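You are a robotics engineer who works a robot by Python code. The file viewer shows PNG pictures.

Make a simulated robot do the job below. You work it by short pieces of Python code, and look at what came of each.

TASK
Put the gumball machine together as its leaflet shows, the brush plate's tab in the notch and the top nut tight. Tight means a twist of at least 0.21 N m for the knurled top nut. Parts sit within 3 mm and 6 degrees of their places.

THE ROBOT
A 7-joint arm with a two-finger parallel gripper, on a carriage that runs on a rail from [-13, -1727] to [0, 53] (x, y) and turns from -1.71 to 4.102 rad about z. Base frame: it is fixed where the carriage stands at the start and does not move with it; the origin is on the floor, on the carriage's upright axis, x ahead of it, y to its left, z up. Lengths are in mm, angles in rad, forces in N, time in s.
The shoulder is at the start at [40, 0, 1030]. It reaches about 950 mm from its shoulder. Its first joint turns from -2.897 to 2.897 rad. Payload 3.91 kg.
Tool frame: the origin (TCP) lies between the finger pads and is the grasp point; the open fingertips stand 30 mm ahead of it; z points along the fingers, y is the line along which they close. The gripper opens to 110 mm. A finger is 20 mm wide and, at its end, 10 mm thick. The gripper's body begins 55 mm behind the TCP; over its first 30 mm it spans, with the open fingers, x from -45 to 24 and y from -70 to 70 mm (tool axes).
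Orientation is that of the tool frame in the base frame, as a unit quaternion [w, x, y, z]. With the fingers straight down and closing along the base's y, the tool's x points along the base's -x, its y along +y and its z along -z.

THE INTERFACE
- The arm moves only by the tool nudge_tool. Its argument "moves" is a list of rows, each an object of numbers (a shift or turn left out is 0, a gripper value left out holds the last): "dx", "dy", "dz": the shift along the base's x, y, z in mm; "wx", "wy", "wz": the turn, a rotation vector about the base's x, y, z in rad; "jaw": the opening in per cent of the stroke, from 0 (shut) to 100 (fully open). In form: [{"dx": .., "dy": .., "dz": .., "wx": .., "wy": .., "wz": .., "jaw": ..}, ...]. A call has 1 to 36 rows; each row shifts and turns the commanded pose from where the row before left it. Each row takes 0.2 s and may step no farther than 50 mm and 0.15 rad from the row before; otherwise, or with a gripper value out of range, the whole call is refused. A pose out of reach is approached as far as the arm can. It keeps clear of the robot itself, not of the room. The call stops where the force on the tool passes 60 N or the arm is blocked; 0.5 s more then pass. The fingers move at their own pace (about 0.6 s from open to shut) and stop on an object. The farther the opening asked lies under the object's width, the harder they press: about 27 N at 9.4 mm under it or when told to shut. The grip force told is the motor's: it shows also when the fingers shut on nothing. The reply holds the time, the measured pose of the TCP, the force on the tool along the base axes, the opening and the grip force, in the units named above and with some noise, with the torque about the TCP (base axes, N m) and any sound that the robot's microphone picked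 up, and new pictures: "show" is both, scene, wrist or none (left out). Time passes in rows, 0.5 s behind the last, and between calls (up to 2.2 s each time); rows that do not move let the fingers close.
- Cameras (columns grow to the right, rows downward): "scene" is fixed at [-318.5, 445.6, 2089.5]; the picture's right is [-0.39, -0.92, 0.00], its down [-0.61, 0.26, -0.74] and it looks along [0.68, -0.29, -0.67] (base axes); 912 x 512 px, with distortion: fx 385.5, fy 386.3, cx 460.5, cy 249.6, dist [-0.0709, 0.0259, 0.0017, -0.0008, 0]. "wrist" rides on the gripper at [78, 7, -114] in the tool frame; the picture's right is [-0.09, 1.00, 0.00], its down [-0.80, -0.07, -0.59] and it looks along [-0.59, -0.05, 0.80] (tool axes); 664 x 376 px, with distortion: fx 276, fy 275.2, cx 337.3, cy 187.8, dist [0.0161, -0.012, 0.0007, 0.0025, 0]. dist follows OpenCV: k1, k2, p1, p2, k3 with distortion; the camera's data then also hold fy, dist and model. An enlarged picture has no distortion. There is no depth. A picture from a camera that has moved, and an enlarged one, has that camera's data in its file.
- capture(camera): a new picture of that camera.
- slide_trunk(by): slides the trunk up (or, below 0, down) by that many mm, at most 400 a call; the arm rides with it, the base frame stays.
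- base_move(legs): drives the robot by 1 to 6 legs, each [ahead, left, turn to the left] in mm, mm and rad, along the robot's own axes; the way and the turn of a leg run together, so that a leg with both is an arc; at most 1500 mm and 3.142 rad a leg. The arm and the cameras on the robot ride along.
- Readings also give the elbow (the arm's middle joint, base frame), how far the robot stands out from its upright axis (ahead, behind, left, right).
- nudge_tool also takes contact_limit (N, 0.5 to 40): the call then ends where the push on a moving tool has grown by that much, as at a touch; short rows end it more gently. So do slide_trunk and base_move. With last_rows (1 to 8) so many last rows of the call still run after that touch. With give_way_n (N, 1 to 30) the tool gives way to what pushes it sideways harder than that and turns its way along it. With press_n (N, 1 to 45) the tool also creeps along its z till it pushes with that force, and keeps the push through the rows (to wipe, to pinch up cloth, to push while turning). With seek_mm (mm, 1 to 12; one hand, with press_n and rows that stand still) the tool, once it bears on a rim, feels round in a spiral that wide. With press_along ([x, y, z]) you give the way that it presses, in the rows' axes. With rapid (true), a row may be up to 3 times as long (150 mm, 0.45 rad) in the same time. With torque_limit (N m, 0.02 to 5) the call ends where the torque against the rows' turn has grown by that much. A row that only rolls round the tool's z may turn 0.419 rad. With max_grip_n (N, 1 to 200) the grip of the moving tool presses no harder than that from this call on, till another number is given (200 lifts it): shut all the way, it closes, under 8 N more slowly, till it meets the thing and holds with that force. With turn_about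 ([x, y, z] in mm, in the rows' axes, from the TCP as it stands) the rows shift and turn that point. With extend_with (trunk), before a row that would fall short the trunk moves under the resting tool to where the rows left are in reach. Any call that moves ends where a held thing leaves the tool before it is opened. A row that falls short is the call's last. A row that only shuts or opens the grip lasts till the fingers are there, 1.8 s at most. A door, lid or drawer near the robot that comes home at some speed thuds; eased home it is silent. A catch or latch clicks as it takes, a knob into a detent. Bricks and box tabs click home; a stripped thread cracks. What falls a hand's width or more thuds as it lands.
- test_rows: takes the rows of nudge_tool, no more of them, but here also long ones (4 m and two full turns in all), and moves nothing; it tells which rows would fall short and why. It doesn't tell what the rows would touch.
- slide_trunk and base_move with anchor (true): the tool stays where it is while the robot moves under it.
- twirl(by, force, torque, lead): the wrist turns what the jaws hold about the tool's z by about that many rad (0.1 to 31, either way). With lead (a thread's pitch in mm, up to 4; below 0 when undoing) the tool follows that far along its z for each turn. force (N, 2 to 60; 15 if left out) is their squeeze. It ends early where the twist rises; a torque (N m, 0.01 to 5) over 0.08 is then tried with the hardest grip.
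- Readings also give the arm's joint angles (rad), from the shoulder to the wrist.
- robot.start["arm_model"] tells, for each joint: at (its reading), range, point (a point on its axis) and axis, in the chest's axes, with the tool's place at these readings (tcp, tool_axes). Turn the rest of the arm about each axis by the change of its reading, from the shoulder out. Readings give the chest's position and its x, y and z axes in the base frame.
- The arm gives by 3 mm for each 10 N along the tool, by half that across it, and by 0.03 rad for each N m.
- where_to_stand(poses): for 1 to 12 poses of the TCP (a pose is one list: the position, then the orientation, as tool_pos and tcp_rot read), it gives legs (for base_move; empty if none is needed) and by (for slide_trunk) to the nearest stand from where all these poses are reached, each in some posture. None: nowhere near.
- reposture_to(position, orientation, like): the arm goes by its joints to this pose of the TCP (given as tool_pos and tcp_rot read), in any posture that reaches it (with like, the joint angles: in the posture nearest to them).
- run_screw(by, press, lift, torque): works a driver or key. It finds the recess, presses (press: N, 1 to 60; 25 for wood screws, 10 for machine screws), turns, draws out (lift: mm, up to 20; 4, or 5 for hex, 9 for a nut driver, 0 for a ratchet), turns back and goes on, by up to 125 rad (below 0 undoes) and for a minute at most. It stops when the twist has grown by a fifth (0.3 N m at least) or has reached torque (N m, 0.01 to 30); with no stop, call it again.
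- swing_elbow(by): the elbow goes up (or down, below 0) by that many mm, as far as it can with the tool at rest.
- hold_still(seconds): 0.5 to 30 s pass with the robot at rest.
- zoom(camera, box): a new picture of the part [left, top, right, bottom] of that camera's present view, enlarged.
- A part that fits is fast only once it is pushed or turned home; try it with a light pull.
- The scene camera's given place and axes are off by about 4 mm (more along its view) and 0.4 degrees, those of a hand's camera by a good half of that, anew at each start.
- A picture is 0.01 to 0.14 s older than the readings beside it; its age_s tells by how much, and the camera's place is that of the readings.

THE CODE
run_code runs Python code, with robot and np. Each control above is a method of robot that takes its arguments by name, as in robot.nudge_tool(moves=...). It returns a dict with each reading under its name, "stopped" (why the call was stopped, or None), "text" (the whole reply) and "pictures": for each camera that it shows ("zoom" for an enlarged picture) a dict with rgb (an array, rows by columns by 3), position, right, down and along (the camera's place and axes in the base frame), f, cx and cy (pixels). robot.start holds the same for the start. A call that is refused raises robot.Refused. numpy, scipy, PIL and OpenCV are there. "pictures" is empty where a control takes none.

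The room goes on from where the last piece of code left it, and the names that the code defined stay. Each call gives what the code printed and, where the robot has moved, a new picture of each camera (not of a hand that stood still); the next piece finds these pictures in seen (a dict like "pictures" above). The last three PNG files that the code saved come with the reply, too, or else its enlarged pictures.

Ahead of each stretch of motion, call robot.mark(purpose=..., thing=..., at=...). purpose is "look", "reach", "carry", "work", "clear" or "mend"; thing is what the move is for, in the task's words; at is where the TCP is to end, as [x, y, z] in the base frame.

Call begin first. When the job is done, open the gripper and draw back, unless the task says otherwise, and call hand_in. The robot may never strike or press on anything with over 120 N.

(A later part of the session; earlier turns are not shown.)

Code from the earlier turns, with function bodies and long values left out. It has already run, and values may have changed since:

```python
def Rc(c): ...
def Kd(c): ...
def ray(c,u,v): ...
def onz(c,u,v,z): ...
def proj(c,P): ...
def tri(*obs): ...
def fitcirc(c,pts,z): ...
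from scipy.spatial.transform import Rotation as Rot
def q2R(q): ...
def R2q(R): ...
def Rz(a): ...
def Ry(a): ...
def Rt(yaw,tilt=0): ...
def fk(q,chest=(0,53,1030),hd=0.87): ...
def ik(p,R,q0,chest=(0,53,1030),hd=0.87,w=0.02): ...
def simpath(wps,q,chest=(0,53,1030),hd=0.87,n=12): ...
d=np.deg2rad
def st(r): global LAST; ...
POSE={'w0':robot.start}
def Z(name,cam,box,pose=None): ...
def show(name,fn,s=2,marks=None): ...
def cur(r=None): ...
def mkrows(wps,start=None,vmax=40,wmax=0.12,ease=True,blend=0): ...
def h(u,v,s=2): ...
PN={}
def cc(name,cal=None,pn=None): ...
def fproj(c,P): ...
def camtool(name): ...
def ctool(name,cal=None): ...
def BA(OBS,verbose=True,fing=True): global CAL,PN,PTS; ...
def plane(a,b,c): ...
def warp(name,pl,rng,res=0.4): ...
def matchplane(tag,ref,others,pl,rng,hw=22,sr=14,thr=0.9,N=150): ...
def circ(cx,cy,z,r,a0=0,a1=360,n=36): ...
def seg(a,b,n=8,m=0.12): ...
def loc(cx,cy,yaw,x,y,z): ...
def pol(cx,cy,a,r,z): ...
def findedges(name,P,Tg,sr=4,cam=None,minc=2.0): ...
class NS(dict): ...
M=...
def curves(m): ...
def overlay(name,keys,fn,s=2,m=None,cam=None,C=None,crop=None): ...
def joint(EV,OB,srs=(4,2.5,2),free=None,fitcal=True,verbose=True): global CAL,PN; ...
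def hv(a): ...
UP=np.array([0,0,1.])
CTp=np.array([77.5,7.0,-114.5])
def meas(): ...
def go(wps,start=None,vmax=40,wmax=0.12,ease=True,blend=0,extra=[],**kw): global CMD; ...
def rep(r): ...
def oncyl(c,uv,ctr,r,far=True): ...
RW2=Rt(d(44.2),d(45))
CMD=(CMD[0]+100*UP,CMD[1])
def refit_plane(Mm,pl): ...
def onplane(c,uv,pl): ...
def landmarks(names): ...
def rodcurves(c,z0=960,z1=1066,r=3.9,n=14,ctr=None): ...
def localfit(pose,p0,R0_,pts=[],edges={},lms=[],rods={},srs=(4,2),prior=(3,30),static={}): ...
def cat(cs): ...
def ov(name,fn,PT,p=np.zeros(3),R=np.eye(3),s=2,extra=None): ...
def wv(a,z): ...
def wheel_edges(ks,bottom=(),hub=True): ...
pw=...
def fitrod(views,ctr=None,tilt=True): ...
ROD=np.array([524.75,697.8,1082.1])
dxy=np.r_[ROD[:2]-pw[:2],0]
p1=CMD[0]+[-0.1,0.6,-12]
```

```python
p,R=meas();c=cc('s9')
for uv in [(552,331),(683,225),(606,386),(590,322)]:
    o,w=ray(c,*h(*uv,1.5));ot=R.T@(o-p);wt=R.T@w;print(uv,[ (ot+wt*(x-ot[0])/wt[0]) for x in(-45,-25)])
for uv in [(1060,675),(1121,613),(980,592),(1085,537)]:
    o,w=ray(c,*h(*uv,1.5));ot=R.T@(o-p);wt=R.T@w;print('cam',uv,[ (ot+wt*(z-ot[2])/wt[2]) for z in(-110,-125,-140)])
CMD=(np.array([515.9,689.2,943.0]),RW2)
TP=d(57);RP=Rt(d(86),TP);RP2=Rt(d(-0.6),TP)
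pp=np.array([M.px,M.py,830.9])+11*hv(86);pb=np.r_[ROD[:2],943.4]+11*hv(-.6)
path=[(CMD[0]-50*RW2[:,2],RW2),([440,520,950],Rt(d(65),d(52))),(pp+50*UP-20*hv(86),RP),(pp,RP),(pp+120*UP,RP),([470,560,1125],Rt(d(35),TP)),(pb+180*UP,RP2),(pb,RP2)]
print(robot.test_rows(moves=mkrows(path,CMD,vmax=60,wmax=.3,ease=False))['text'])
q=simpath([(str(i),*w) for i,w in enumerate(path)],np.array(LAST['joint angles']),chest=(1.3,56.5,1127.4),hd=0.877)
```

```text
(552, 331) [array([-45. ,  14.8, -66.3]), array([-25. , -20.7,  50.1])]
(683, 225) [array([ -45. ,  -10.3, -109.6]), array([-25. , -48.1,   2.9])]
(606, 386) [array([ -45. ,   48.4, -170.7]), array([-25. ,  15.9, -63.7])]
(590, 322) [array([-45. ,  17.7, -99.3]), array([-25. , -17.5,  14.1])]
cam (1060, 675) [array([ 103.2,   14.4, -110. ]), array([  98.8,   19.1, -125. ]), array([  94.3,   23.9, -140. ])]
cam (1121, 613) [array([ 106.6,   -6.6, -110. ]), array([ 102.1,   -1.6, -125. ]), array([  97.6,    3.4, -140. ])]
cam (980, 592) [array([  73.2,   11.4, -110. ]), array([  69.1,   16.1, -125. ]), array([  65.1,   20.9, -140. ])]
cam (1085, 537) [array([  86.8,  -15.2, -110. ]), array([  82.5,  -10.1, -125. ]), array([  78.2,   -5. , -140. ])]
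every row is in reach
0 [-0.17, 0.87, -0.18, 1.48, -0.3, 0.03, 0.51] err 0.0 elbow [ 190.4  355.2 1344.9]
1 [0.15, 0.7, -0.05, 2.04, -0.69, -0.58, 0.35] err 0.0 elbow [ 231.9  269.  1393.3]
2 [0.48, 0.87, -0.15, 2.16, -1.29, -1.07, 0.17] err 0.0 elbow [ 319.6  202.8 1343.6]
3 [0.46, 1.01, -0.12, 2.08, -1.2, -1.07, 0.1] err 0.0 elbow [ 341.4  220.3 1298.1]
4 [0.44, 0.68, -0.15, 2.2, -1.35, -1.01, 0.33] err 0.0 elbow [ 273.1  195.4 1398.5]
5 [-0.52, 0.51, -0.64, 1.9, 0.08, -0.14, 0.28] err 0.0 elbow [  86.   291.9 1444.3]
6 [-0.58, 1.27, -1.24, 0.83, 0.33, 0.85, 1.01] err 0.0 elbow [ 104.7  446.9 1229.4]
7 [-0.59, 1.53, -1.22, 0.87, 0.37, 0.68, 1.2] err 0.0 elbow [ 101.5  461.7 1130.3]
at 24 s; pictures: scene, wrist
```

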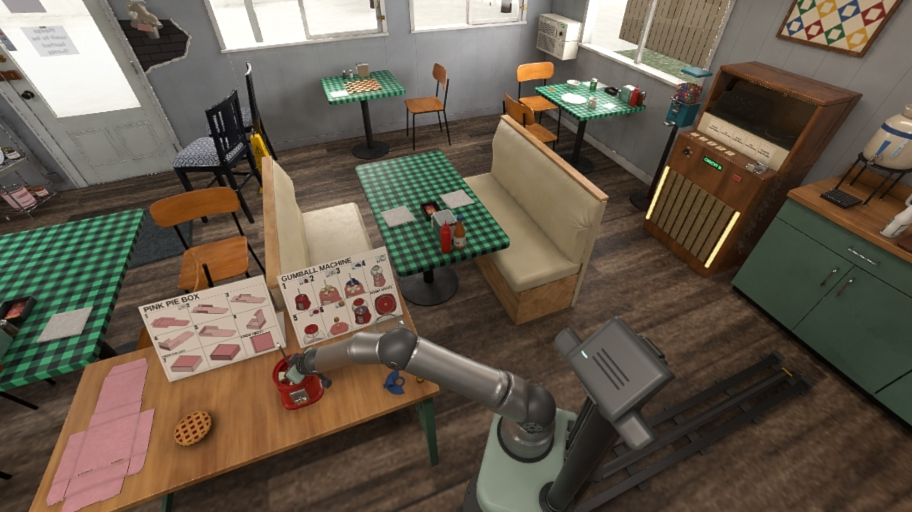

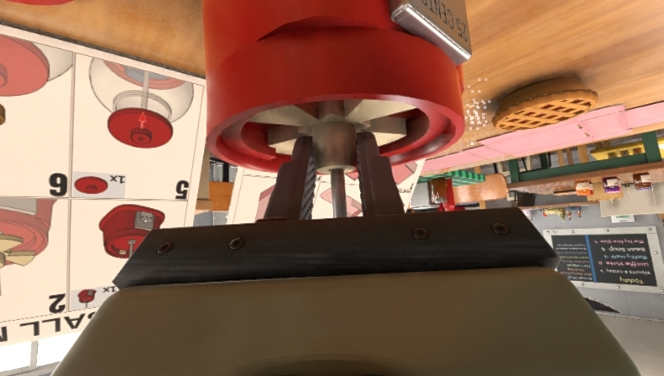

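```python
robot.mark(purpose='clear',thing='dispensing wheel',at=(CMD[0]-50*RW2[:,2]).round().tolist())
rows=[{'jaw':41}]+mkrows([(CMD[0]-45*RW2[:,2],RW2)],CMD,vmax=30,ease=False)
r=st(robot.nudge_tool(moves=rows));CMD=(CMD[0]-45*RW2[:,2],RW2);rep(r)
POSE['w10']=LAST;Z('w10a','wrist',[220,20,450,150],'w10');show('w10a','a.png')
robot.mark(purpose='reach',thing='brush plate',at=pp.round().tolist())
r=go([([440,520,950],Rt(d(65),d(52)),48),(pp+52*UP-18*hv(86),RP)],blend=30)
POSE['w11']=LAST;Z('w11a','wrist',[215,0,455,136],'w11');overlay('w11a',['p_','n_'],'b.png')
Z('s11','scene',[258,335,338,415]);show('s11','c.png',1.5)
```

```text
t 25.4 pos [492.9, 668.0, 976.1] q [0.356, -0.346, 0.856, 0.144] F [-0.2, -0.2, 0.4] T [0.0, -0.02, 0.0] w 45.5 gf 0.0 stop None
   J [-0.166, 0.881, -0.183, 1.464, -0.293, 0.031, 0.504] chest [1.5, 56.6, 1127.4] elbow [191.8, 355.1, 1338.9]
   cmd [493.1 667.  974.8] cam-cmd [ 0.5  0.8 -0.1] read-cmd [-0.2  1.   1.3] rot [ 0.4 -0.5 -2.1] mrad
10 rows
t 28.5 pos [419.9, 359.3, 878.9] q [0.349, -0.6, 0.642, 0.325] F [0.6, -0.4, -0.7] T [0.0, -0.02, -0.02] w 47.9 gf 0.0 stop None
   J [0.51, 0.873, -0.122, 2.154, -1.293, -1.047, 0.164] chest [1.4, 56.5, 1127.7] elbow [320.8, 198.9, 1342.4]
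   cmd [418.3 358.9 882.9] cam-cmd [ 1.9 -0.6 -2.4] read-cmd [ 1.6  0.4 -4. ] rot [-2.5 -0.8 -0.8] mrad
at 29 s; pictures: scene, wrist, a.png, b.png, c.png
```

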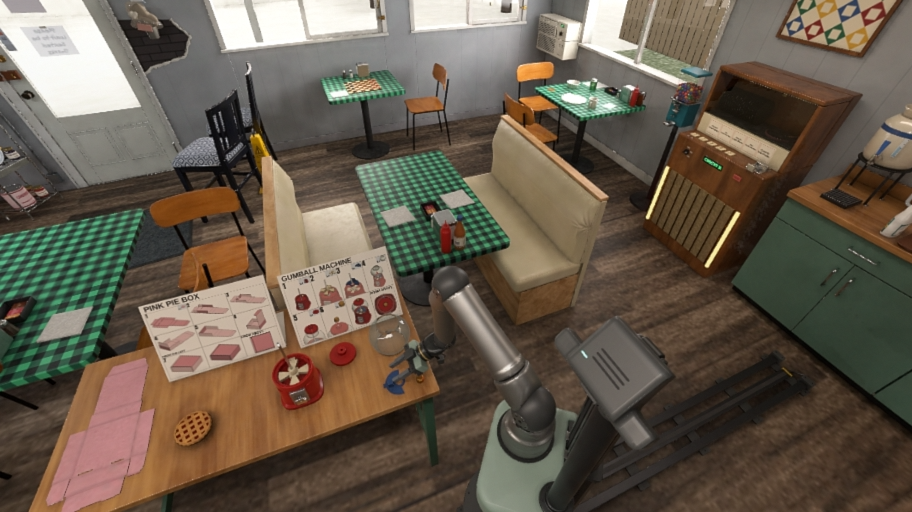

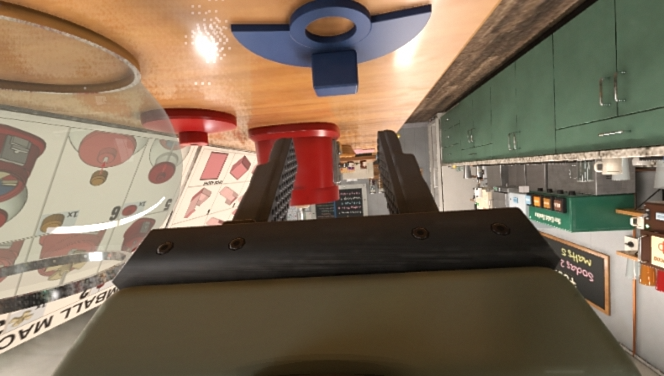

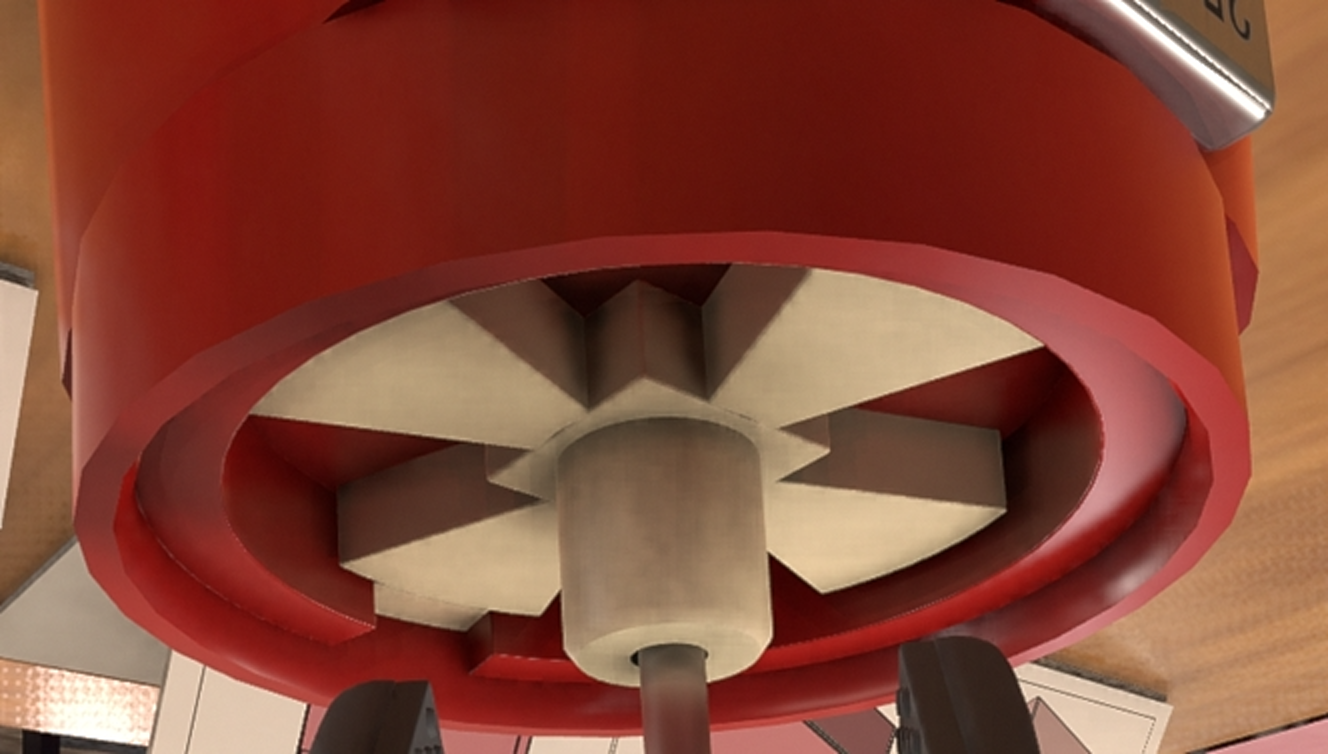

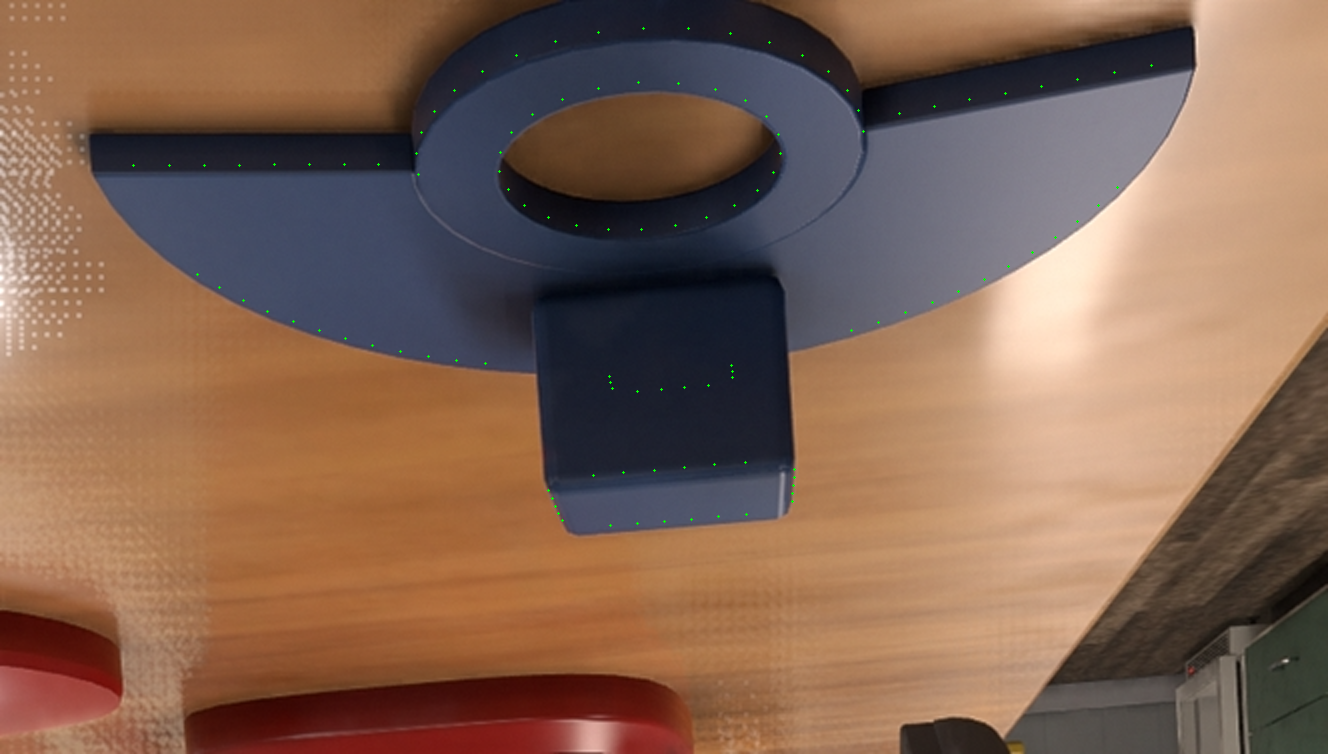

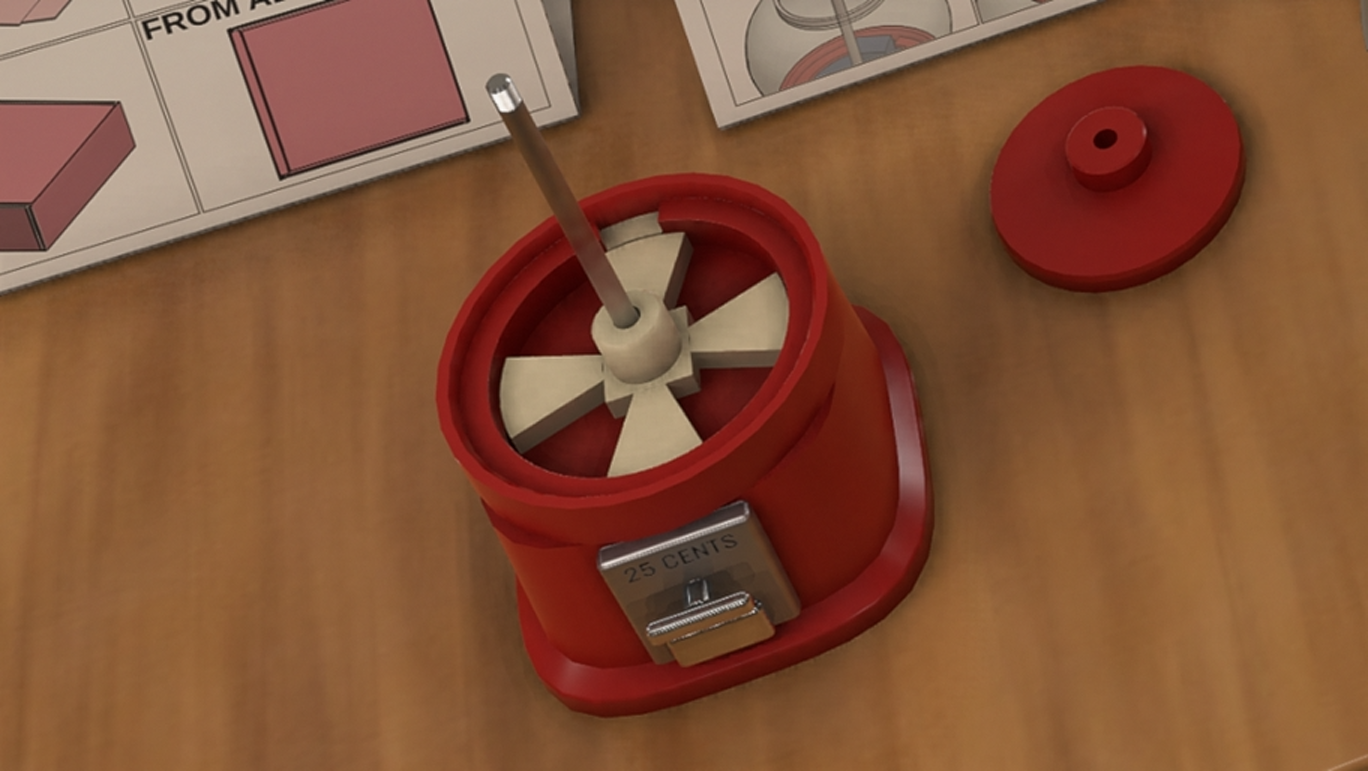

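```python
Z('w11b','wrist',[0,0,220,330],'w11');Z('w11c','wrist',[0,230,160,320],'w11');Z('w11d','wrist',[130,95,360,225],'w11')
L11=landmarks(['w11d'])
c=cc('w11a')
for a,b in [((92,132),(93,172)),((1193,28),(1195,66))]:
    A=onz(c,*h(*a),800);o,w=ray(c,*h(*b));t=((A-o)[:2]@w[:2])/(w[:2]@w[:2]);print(A,o+t*w)
PT_=3.8
def plate_edges(parts='aerob'):
    cs=[]
    if 'a' in parts: cs+=[circ(0,0,PT_,49.9,28,96,12),circ(0,0,PT_,49.9,-96,-28,12)]
    if 'e' in parts: cs+=[seg(pol(0,0,s*100,22,PT_),pol(0,0,s*100,50,PT_)) for s in(-1,1)]
    if 'r' in parts: cs+=[circ(0,0,PT_+.2,13.3,n=24)]
    if 'o' in parts: cs+=[circ(0,0,PT_+.2,21,110,250,n=14)]
    if 'u' in parts: cs+=[seg(pol(0,0,s*100,22,0),pol(0,0,s*100,50,0)) for s in(-1,1)]
    if 'b' in parts: cs+=[seg([22.6,s*13.8,6],[22.6,s*13.8,24]) for s in(-1,1)]
    if 't' in parts: cs+=[seg([50,s*7.9,PT_],[58.5,s*7.9,PT_],3,.25) for s in(-1,1)]+[seg([58.5,-7.9,PT_],[58.5,7.9,PT_],4,.2)]
    return cat(cs)
pts=[('w11a',pol(0,0,-100,49.9,PT_),h(93,172),1),('w11a',pol(0,0,100,49.9,PT_),h(1195,66),1),('w11a',pol(0,0,-100,49.9,0),h(92,132),1),('w11a',pol(0,0,100,49.9,0),h(1193,28),1),
     ('w1a',pol(0,0,-100,49.9,PT_),h(473,598),1),('zw',pol(0,0,-100,49.9,PT_),(583,149),1),('zw',pol(0,0,100,49.9,PT_),(636,362),1),('w1a',[58.5,-7.9,PT_],h(817,697),1)]
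pP,RPl=localfit('w11',np.array([M.px,M.py,800.]),Rz(d(86)),pts,{'w11a':plate_edges('aeroub'),'zw':plate_edges('aert'),'w1a':plate_edges('aert')},L11,prior=(2,2))
ov('w11a','a.png',plate_edges('aeroubt'),pP,RPl);show('w11b','b.png');show('w11c','c.png')
```

```text
w11d 25
w11d 6
[467.  353.5 800. ] [467.2 353.4 803.5]
[368.8 361.1 800. ] [368.8 361.1 803.2]
PN [-0.1  0.5 -0.4  0.8 -0.6  1.5] body [418.39, 365.9, 799.81] sd [0.17, 0.04, 0.32] rotvec deg [-0.03, 0.15, 86.01] med res [0.91, 0.09, 0.45, 0.21, 0.2]
at 29 s; pictures: a.png, b.png, c.png
```

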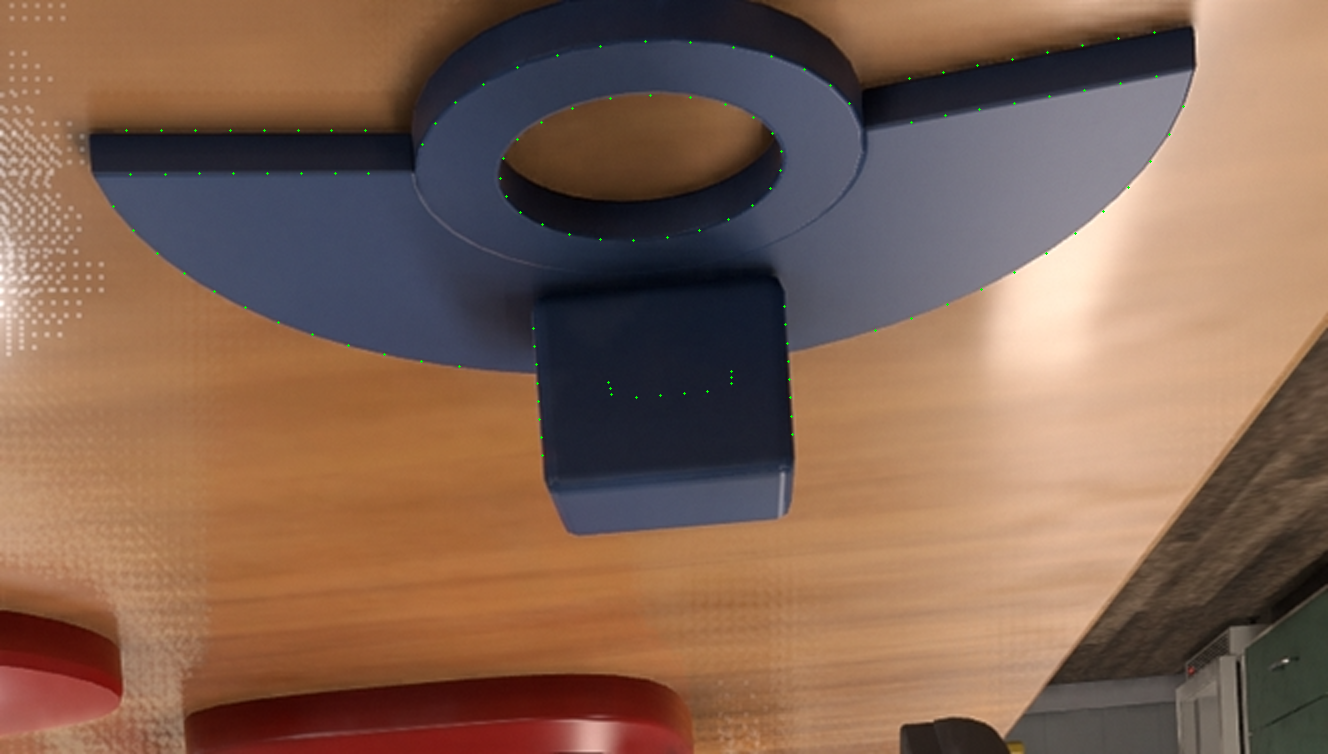

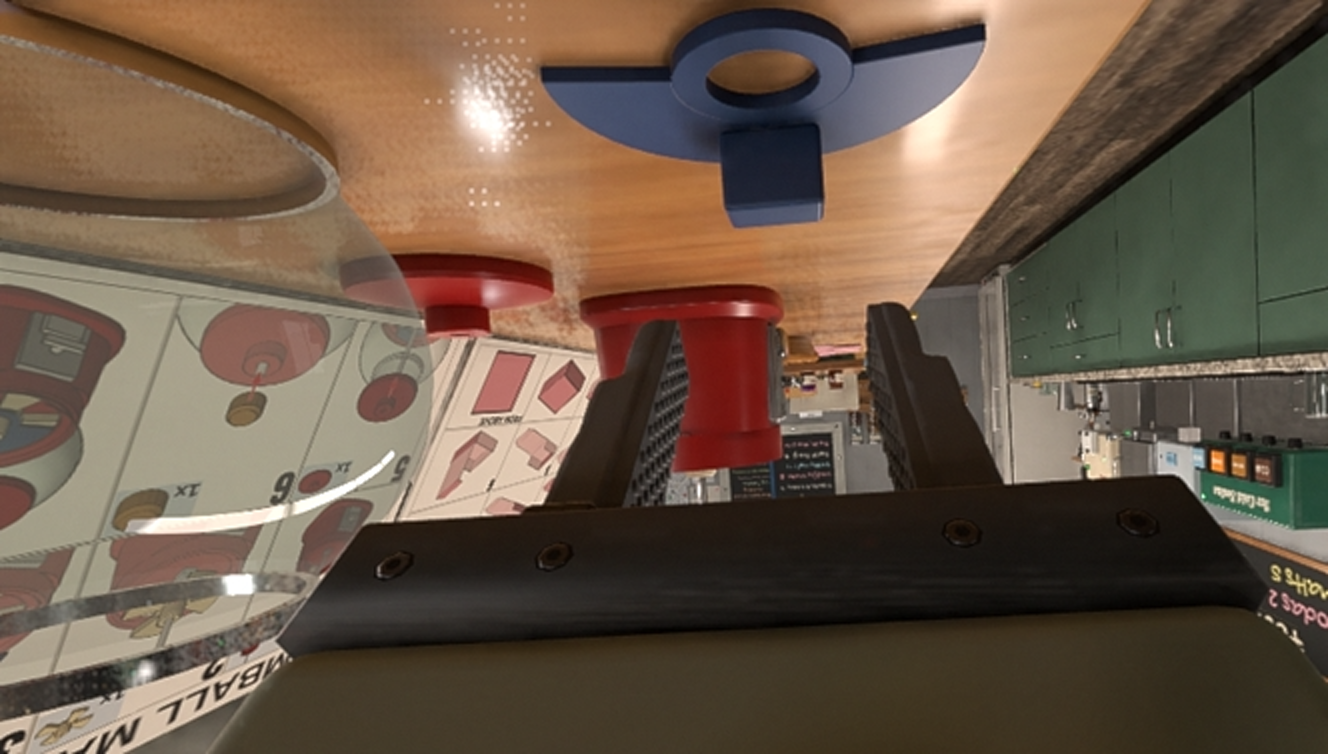

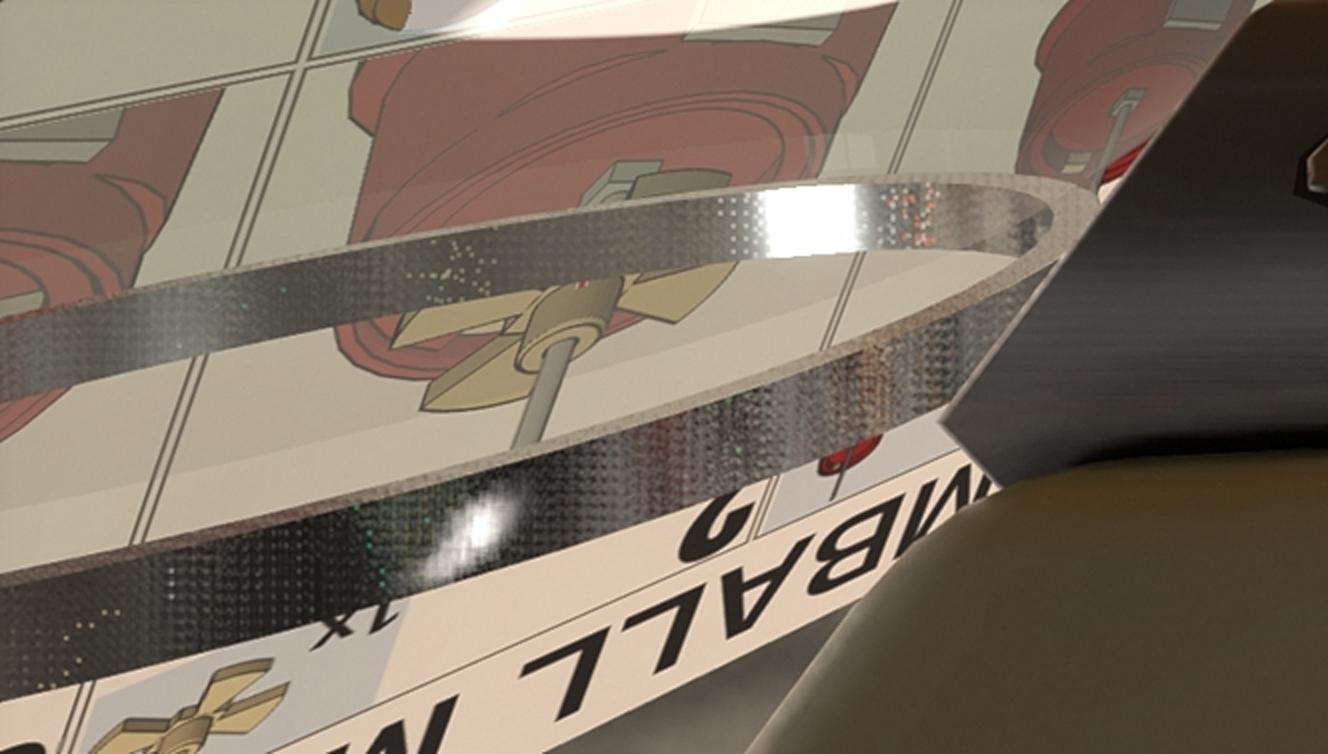

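```python
PT_=3.4
def actual(pose):
    p,R=meas();x=PN[pose];c=p+R@CTp+x[:3];R=Rot.from_rotvec(x[3:]/1000).as_matrix()@R;return c-R@CTp,R
pa,Ra=actual('w11');print(pa,Rot.from_matrix(Ra@RP.T).as_rotvec()*1000)
CMD=(pa,RP)
pp=np.array([418.4,365.9,832.0])+11*hv(86)
robot.mark(purpose='reach',thing='brush plate',at=pp.round().tolist())
r=go([(pp,RP)],vmax=22)
POSE['w12']=LAST;Z('w12a','wrist',[190,75,490,245],'w12');ov('w12a','a.png',plate_edges('aeroubt'),pP,RPl)
Z('s12','scene',[370,335,450,400]);show('s12','b.png',1.5)
```

```text
[419.9 358.9 880.2] [-1.7 -1.4  0.7]
4 rows
t 29.6 pos [416.1, 374.8, 832.8] q [0.349, -0.6, 0.642, 0.325] F [-0.6, -0.1, 0.2] T [0.01, -0.01, -0.02] w 47.9 gf 0.1 stop None
   J [0.494, 1.0, -0.091, 2.093, -1.213, -1.047, 0.087] chest [1.5, 56.6, 1127.7] elbow [344.3, 211.3, 1300.1]
   cmd [419.2 376.9 832. ] cam-cmd [-3.2 -0.8  1.7] read-cmd [-3.1 -2.1  0.8] rot [ 1.  -0.3 -0.2] mrad
at 30 s; pictures: scene, wrist, a.png, b.png
```

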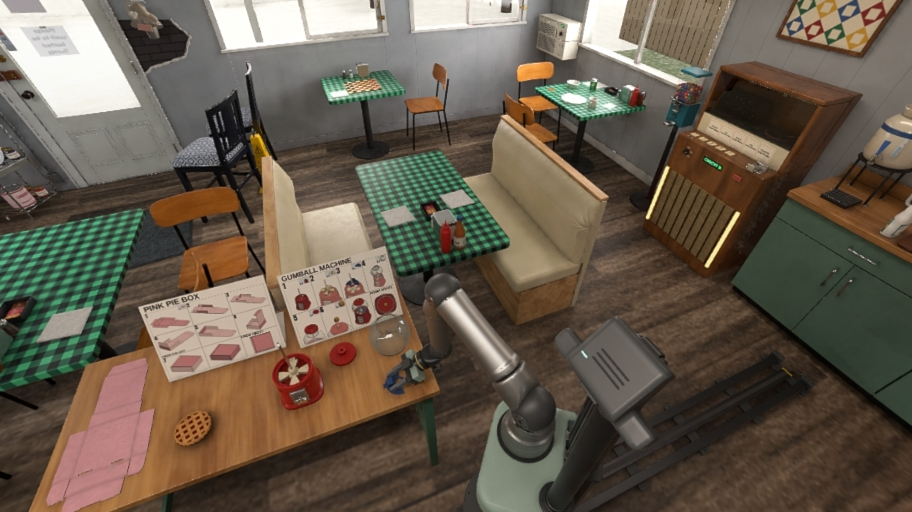

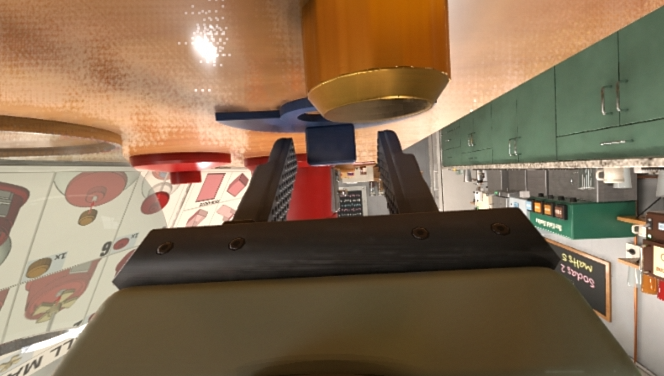

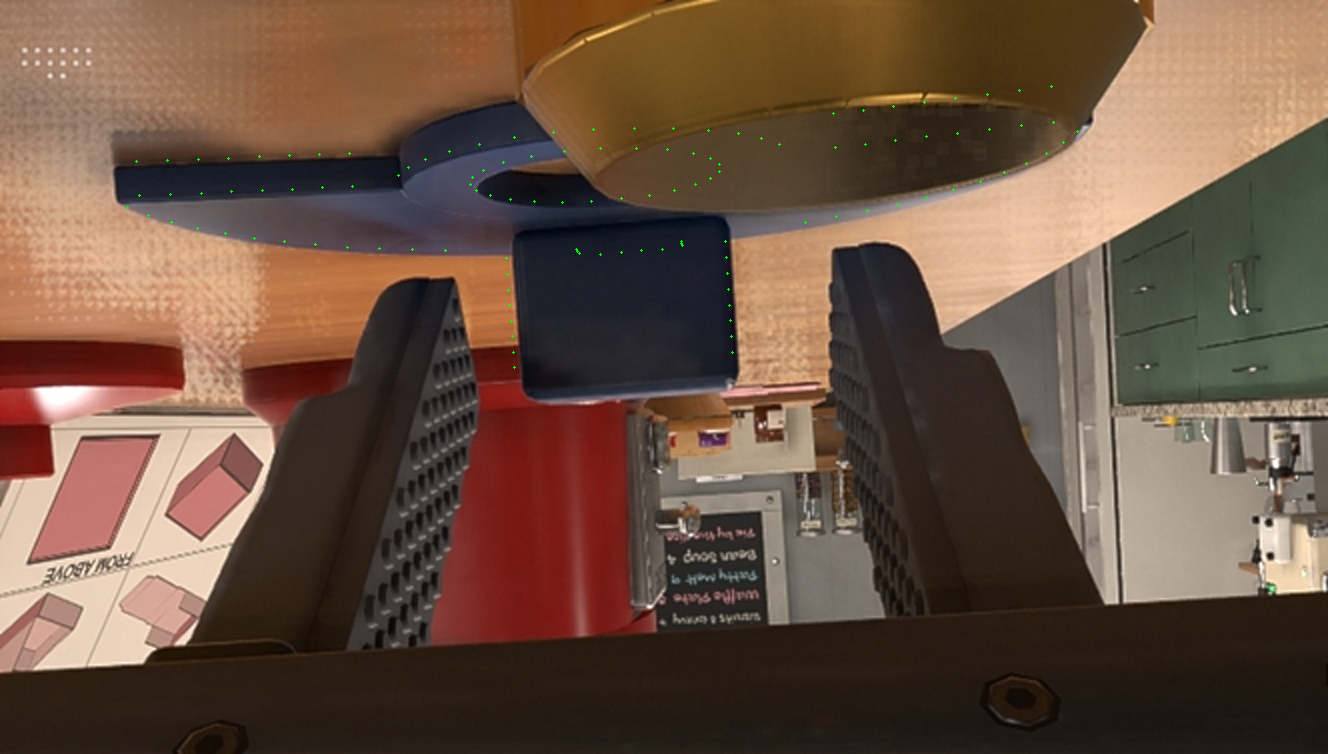

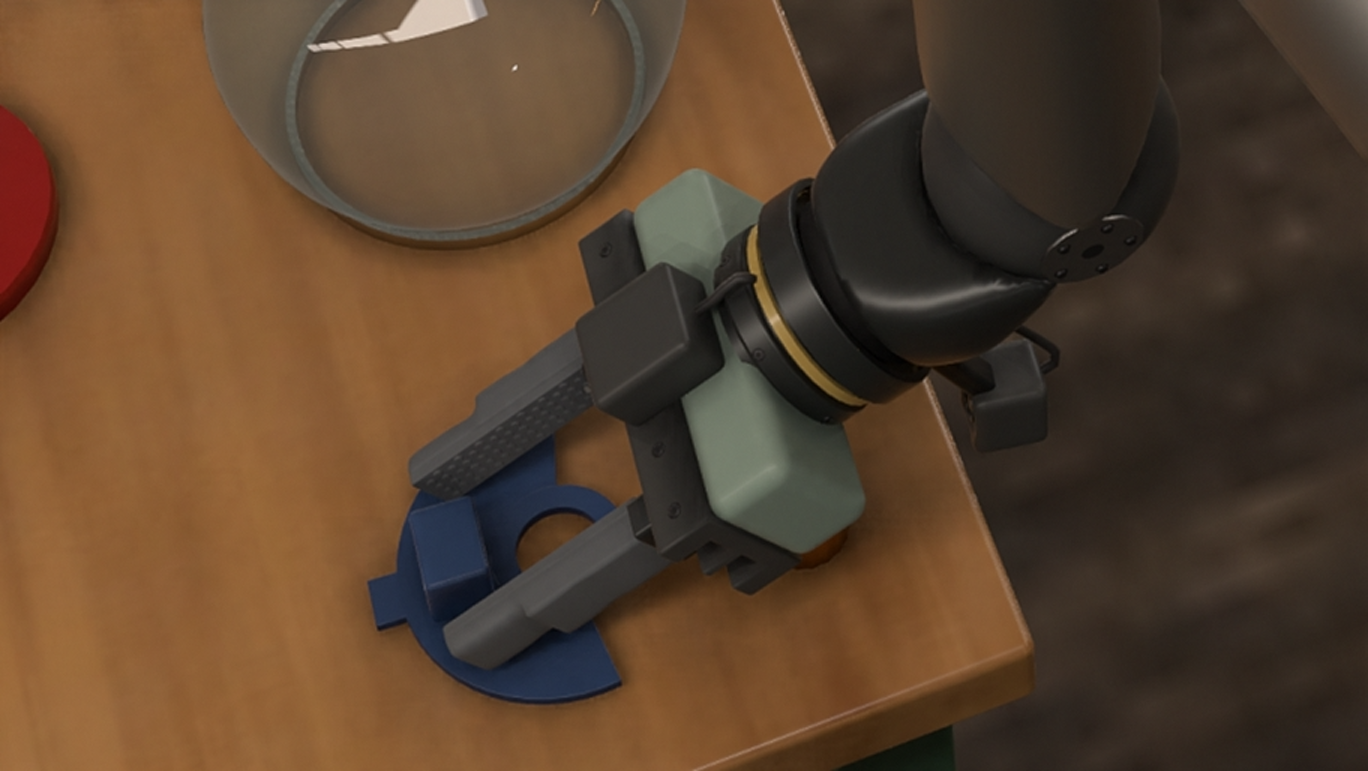

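```python
p,R=meas();p=np.array([416.6,375.5,833.0]);c=cc('s12')
for uv in [(577,318),(596,405),(667,264),(690,343)]:
    o,w=ray(c,*h(*uv,1.5));ot=R.T@(o-p);wt=R.T@w;print(uv,ot+wt*(-45-ot[0])/wt[0])
CMD=(p,RP)
r=go([(np.array([419.0,376.5,832.3]),RP,38)],extra=[{'jaw':0},{}])
POSE['w13']=LAST;Z('w13a','wrist',[190,75,490,245],'w13');ov('w13a','a.png',plate_edges('aeroubt'),pP,RPl)
Z('s13','scene',[370,335,450,400]);ov('s13','b.png',plate_edges('aerot'),pP,RPl,1.5)
```

```text
(577, 318) [-45.  -14.8 -62.6]
(596, 405) [-45.   15.  -61.6]
(667, 264) [-45.  -12.3 -96.4]
(690, 343) [-45.   15.8 -96.9]
3 rows
t 30.5 pos [418.5, 376.0, 832.3] q [0.348, -0.6, 0.642, 0.325] F [-1.0, 0.2, -0.7] T [-0.01, 0.0, -0.02] w 26.9 gf 27.0 stop None
   J [0.494, 1.002, -0.091, 2.084, -1.215, -1.045, 0.094] chest [1.3, 56.5, 1127.7] elbow [344.0, 213.3, 1298.7]
   cmd [419.  376.5 832.3] cam-cmd [ 0.8 -0.9 -0.1] read-cmd [-0.5 -0.5  0. ] rot [-0.5 -1.9  0.4] mrad
   TEXT ['mean force: [-0.01, -0.16, -0.01]']
at 31 s; pictures: scene, wrist, a.png, b.png
```

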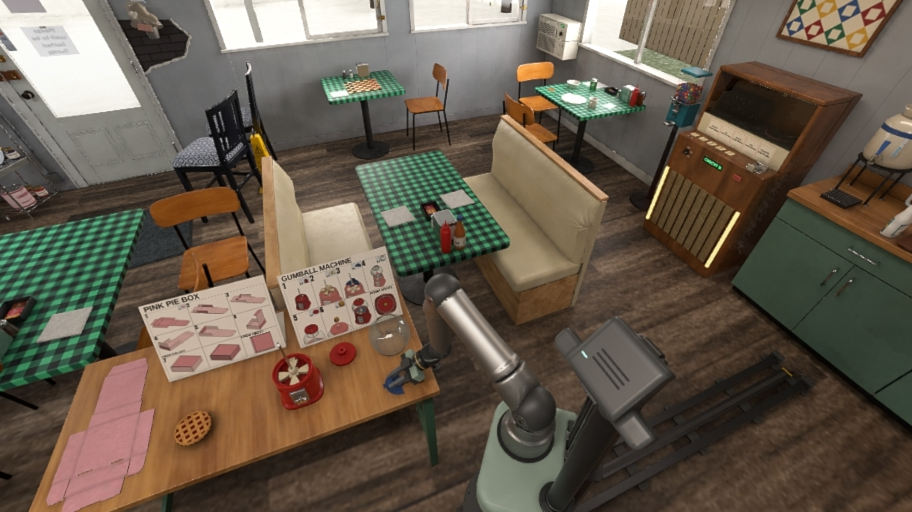

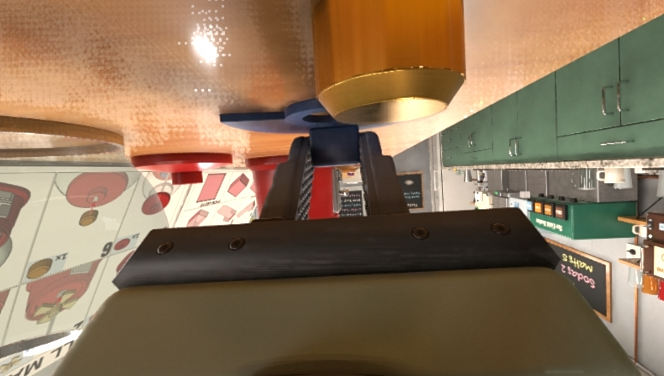

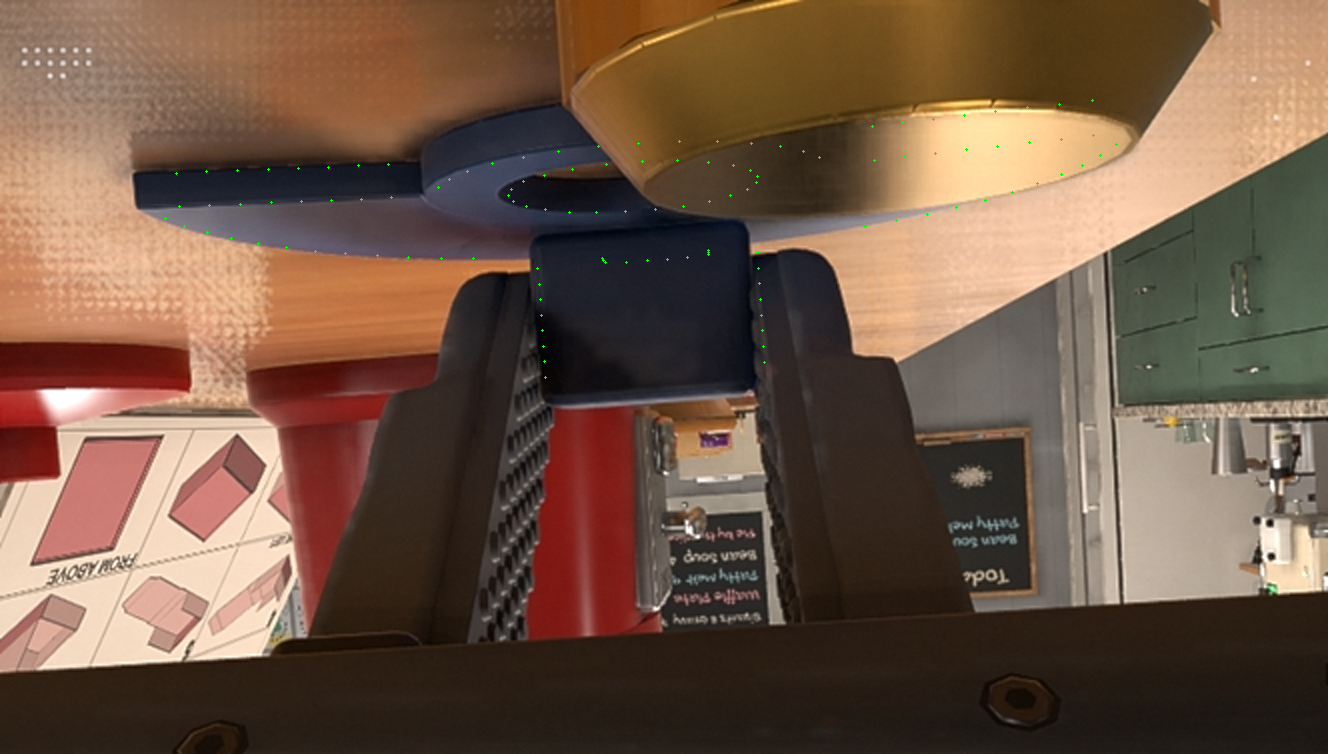

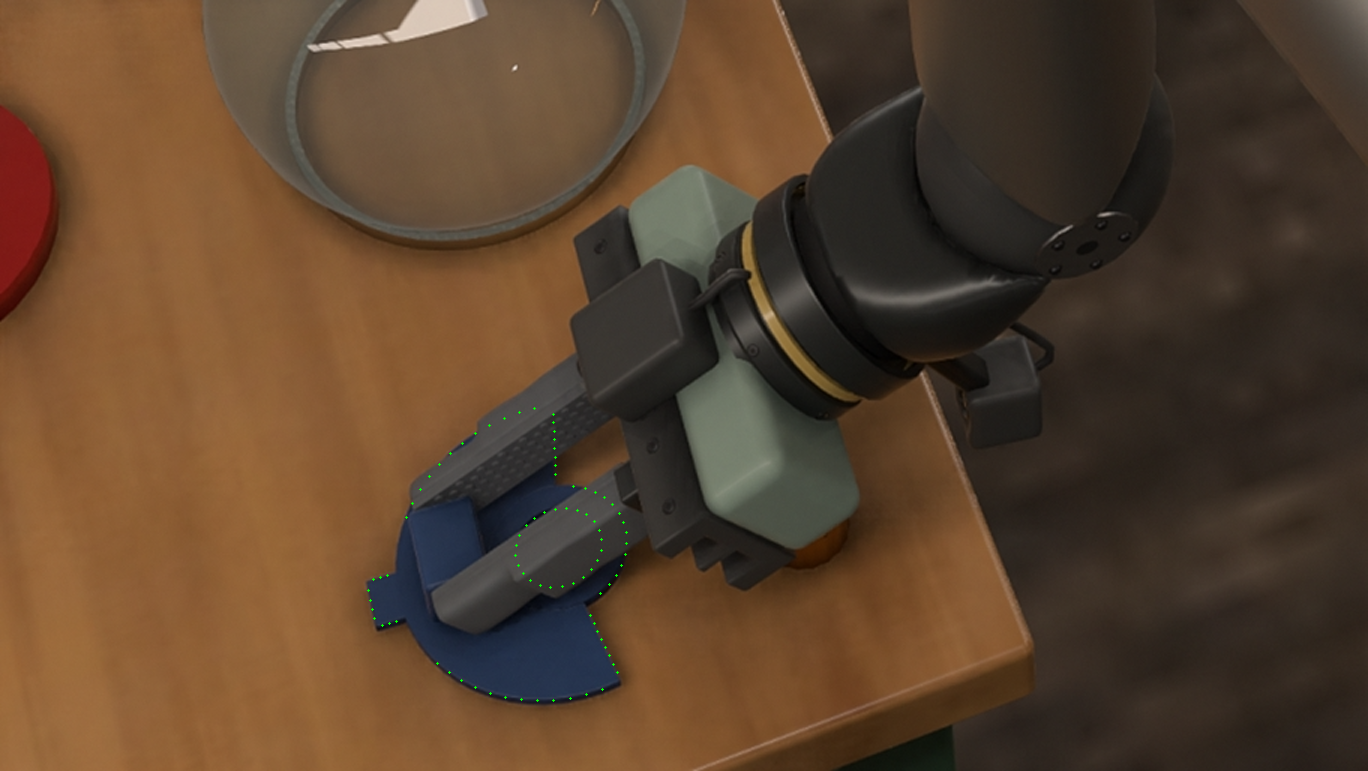

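```python
pb=np.r_[ROD[:2],912.6+32.4]+10.2*hv(-.6)
top=pb.copy();top[2]=1082+12+32.4
robot.mark(purpose='carry',thing='brush plate',at=pb.round().tolist())
r=go([(CMD[0]+[0,8,90],Rt(d(84),TP)),([470,560,1128],Rt(d(35),TP)),(top+3*UP-25*hv(70),Rt(d(3),TP)),(top,RP2)],blend=30)
POSE['w14']=LAST;Z('w14a','wrist',[200,30,480,190],'w14');show('w14a','a.png')
Z('s14','scene',[245,310,335,390]);show('s14','b.png',1.5)
```

```text
16 rows
t 34.2 pos [536.1, 698.1, 1127.4] q [0.476, 0.002, 0.88, -0.001] F [-0.3, -0.2, -0.5] T [-0.04, 0.0, 0.03] w 26.9 gf 27.2 stop None
   J [-0.586, 1.319, -1.388, 0.824, 0.531, 0.881, 0.925] chest [0.9, 56.7, 1126.7] elbow [104.5, 450.6, 1215.9]
   cmd [ 534.9  697.7 1126.4] cam-cmd [ 1.2 -0.3  1.4] read-cmd [1.2 0.4 1. ] rot [-1.9  5.2  4.9] mrad
at 34 s; pictures: scene, wrist, a.png, b.png
```

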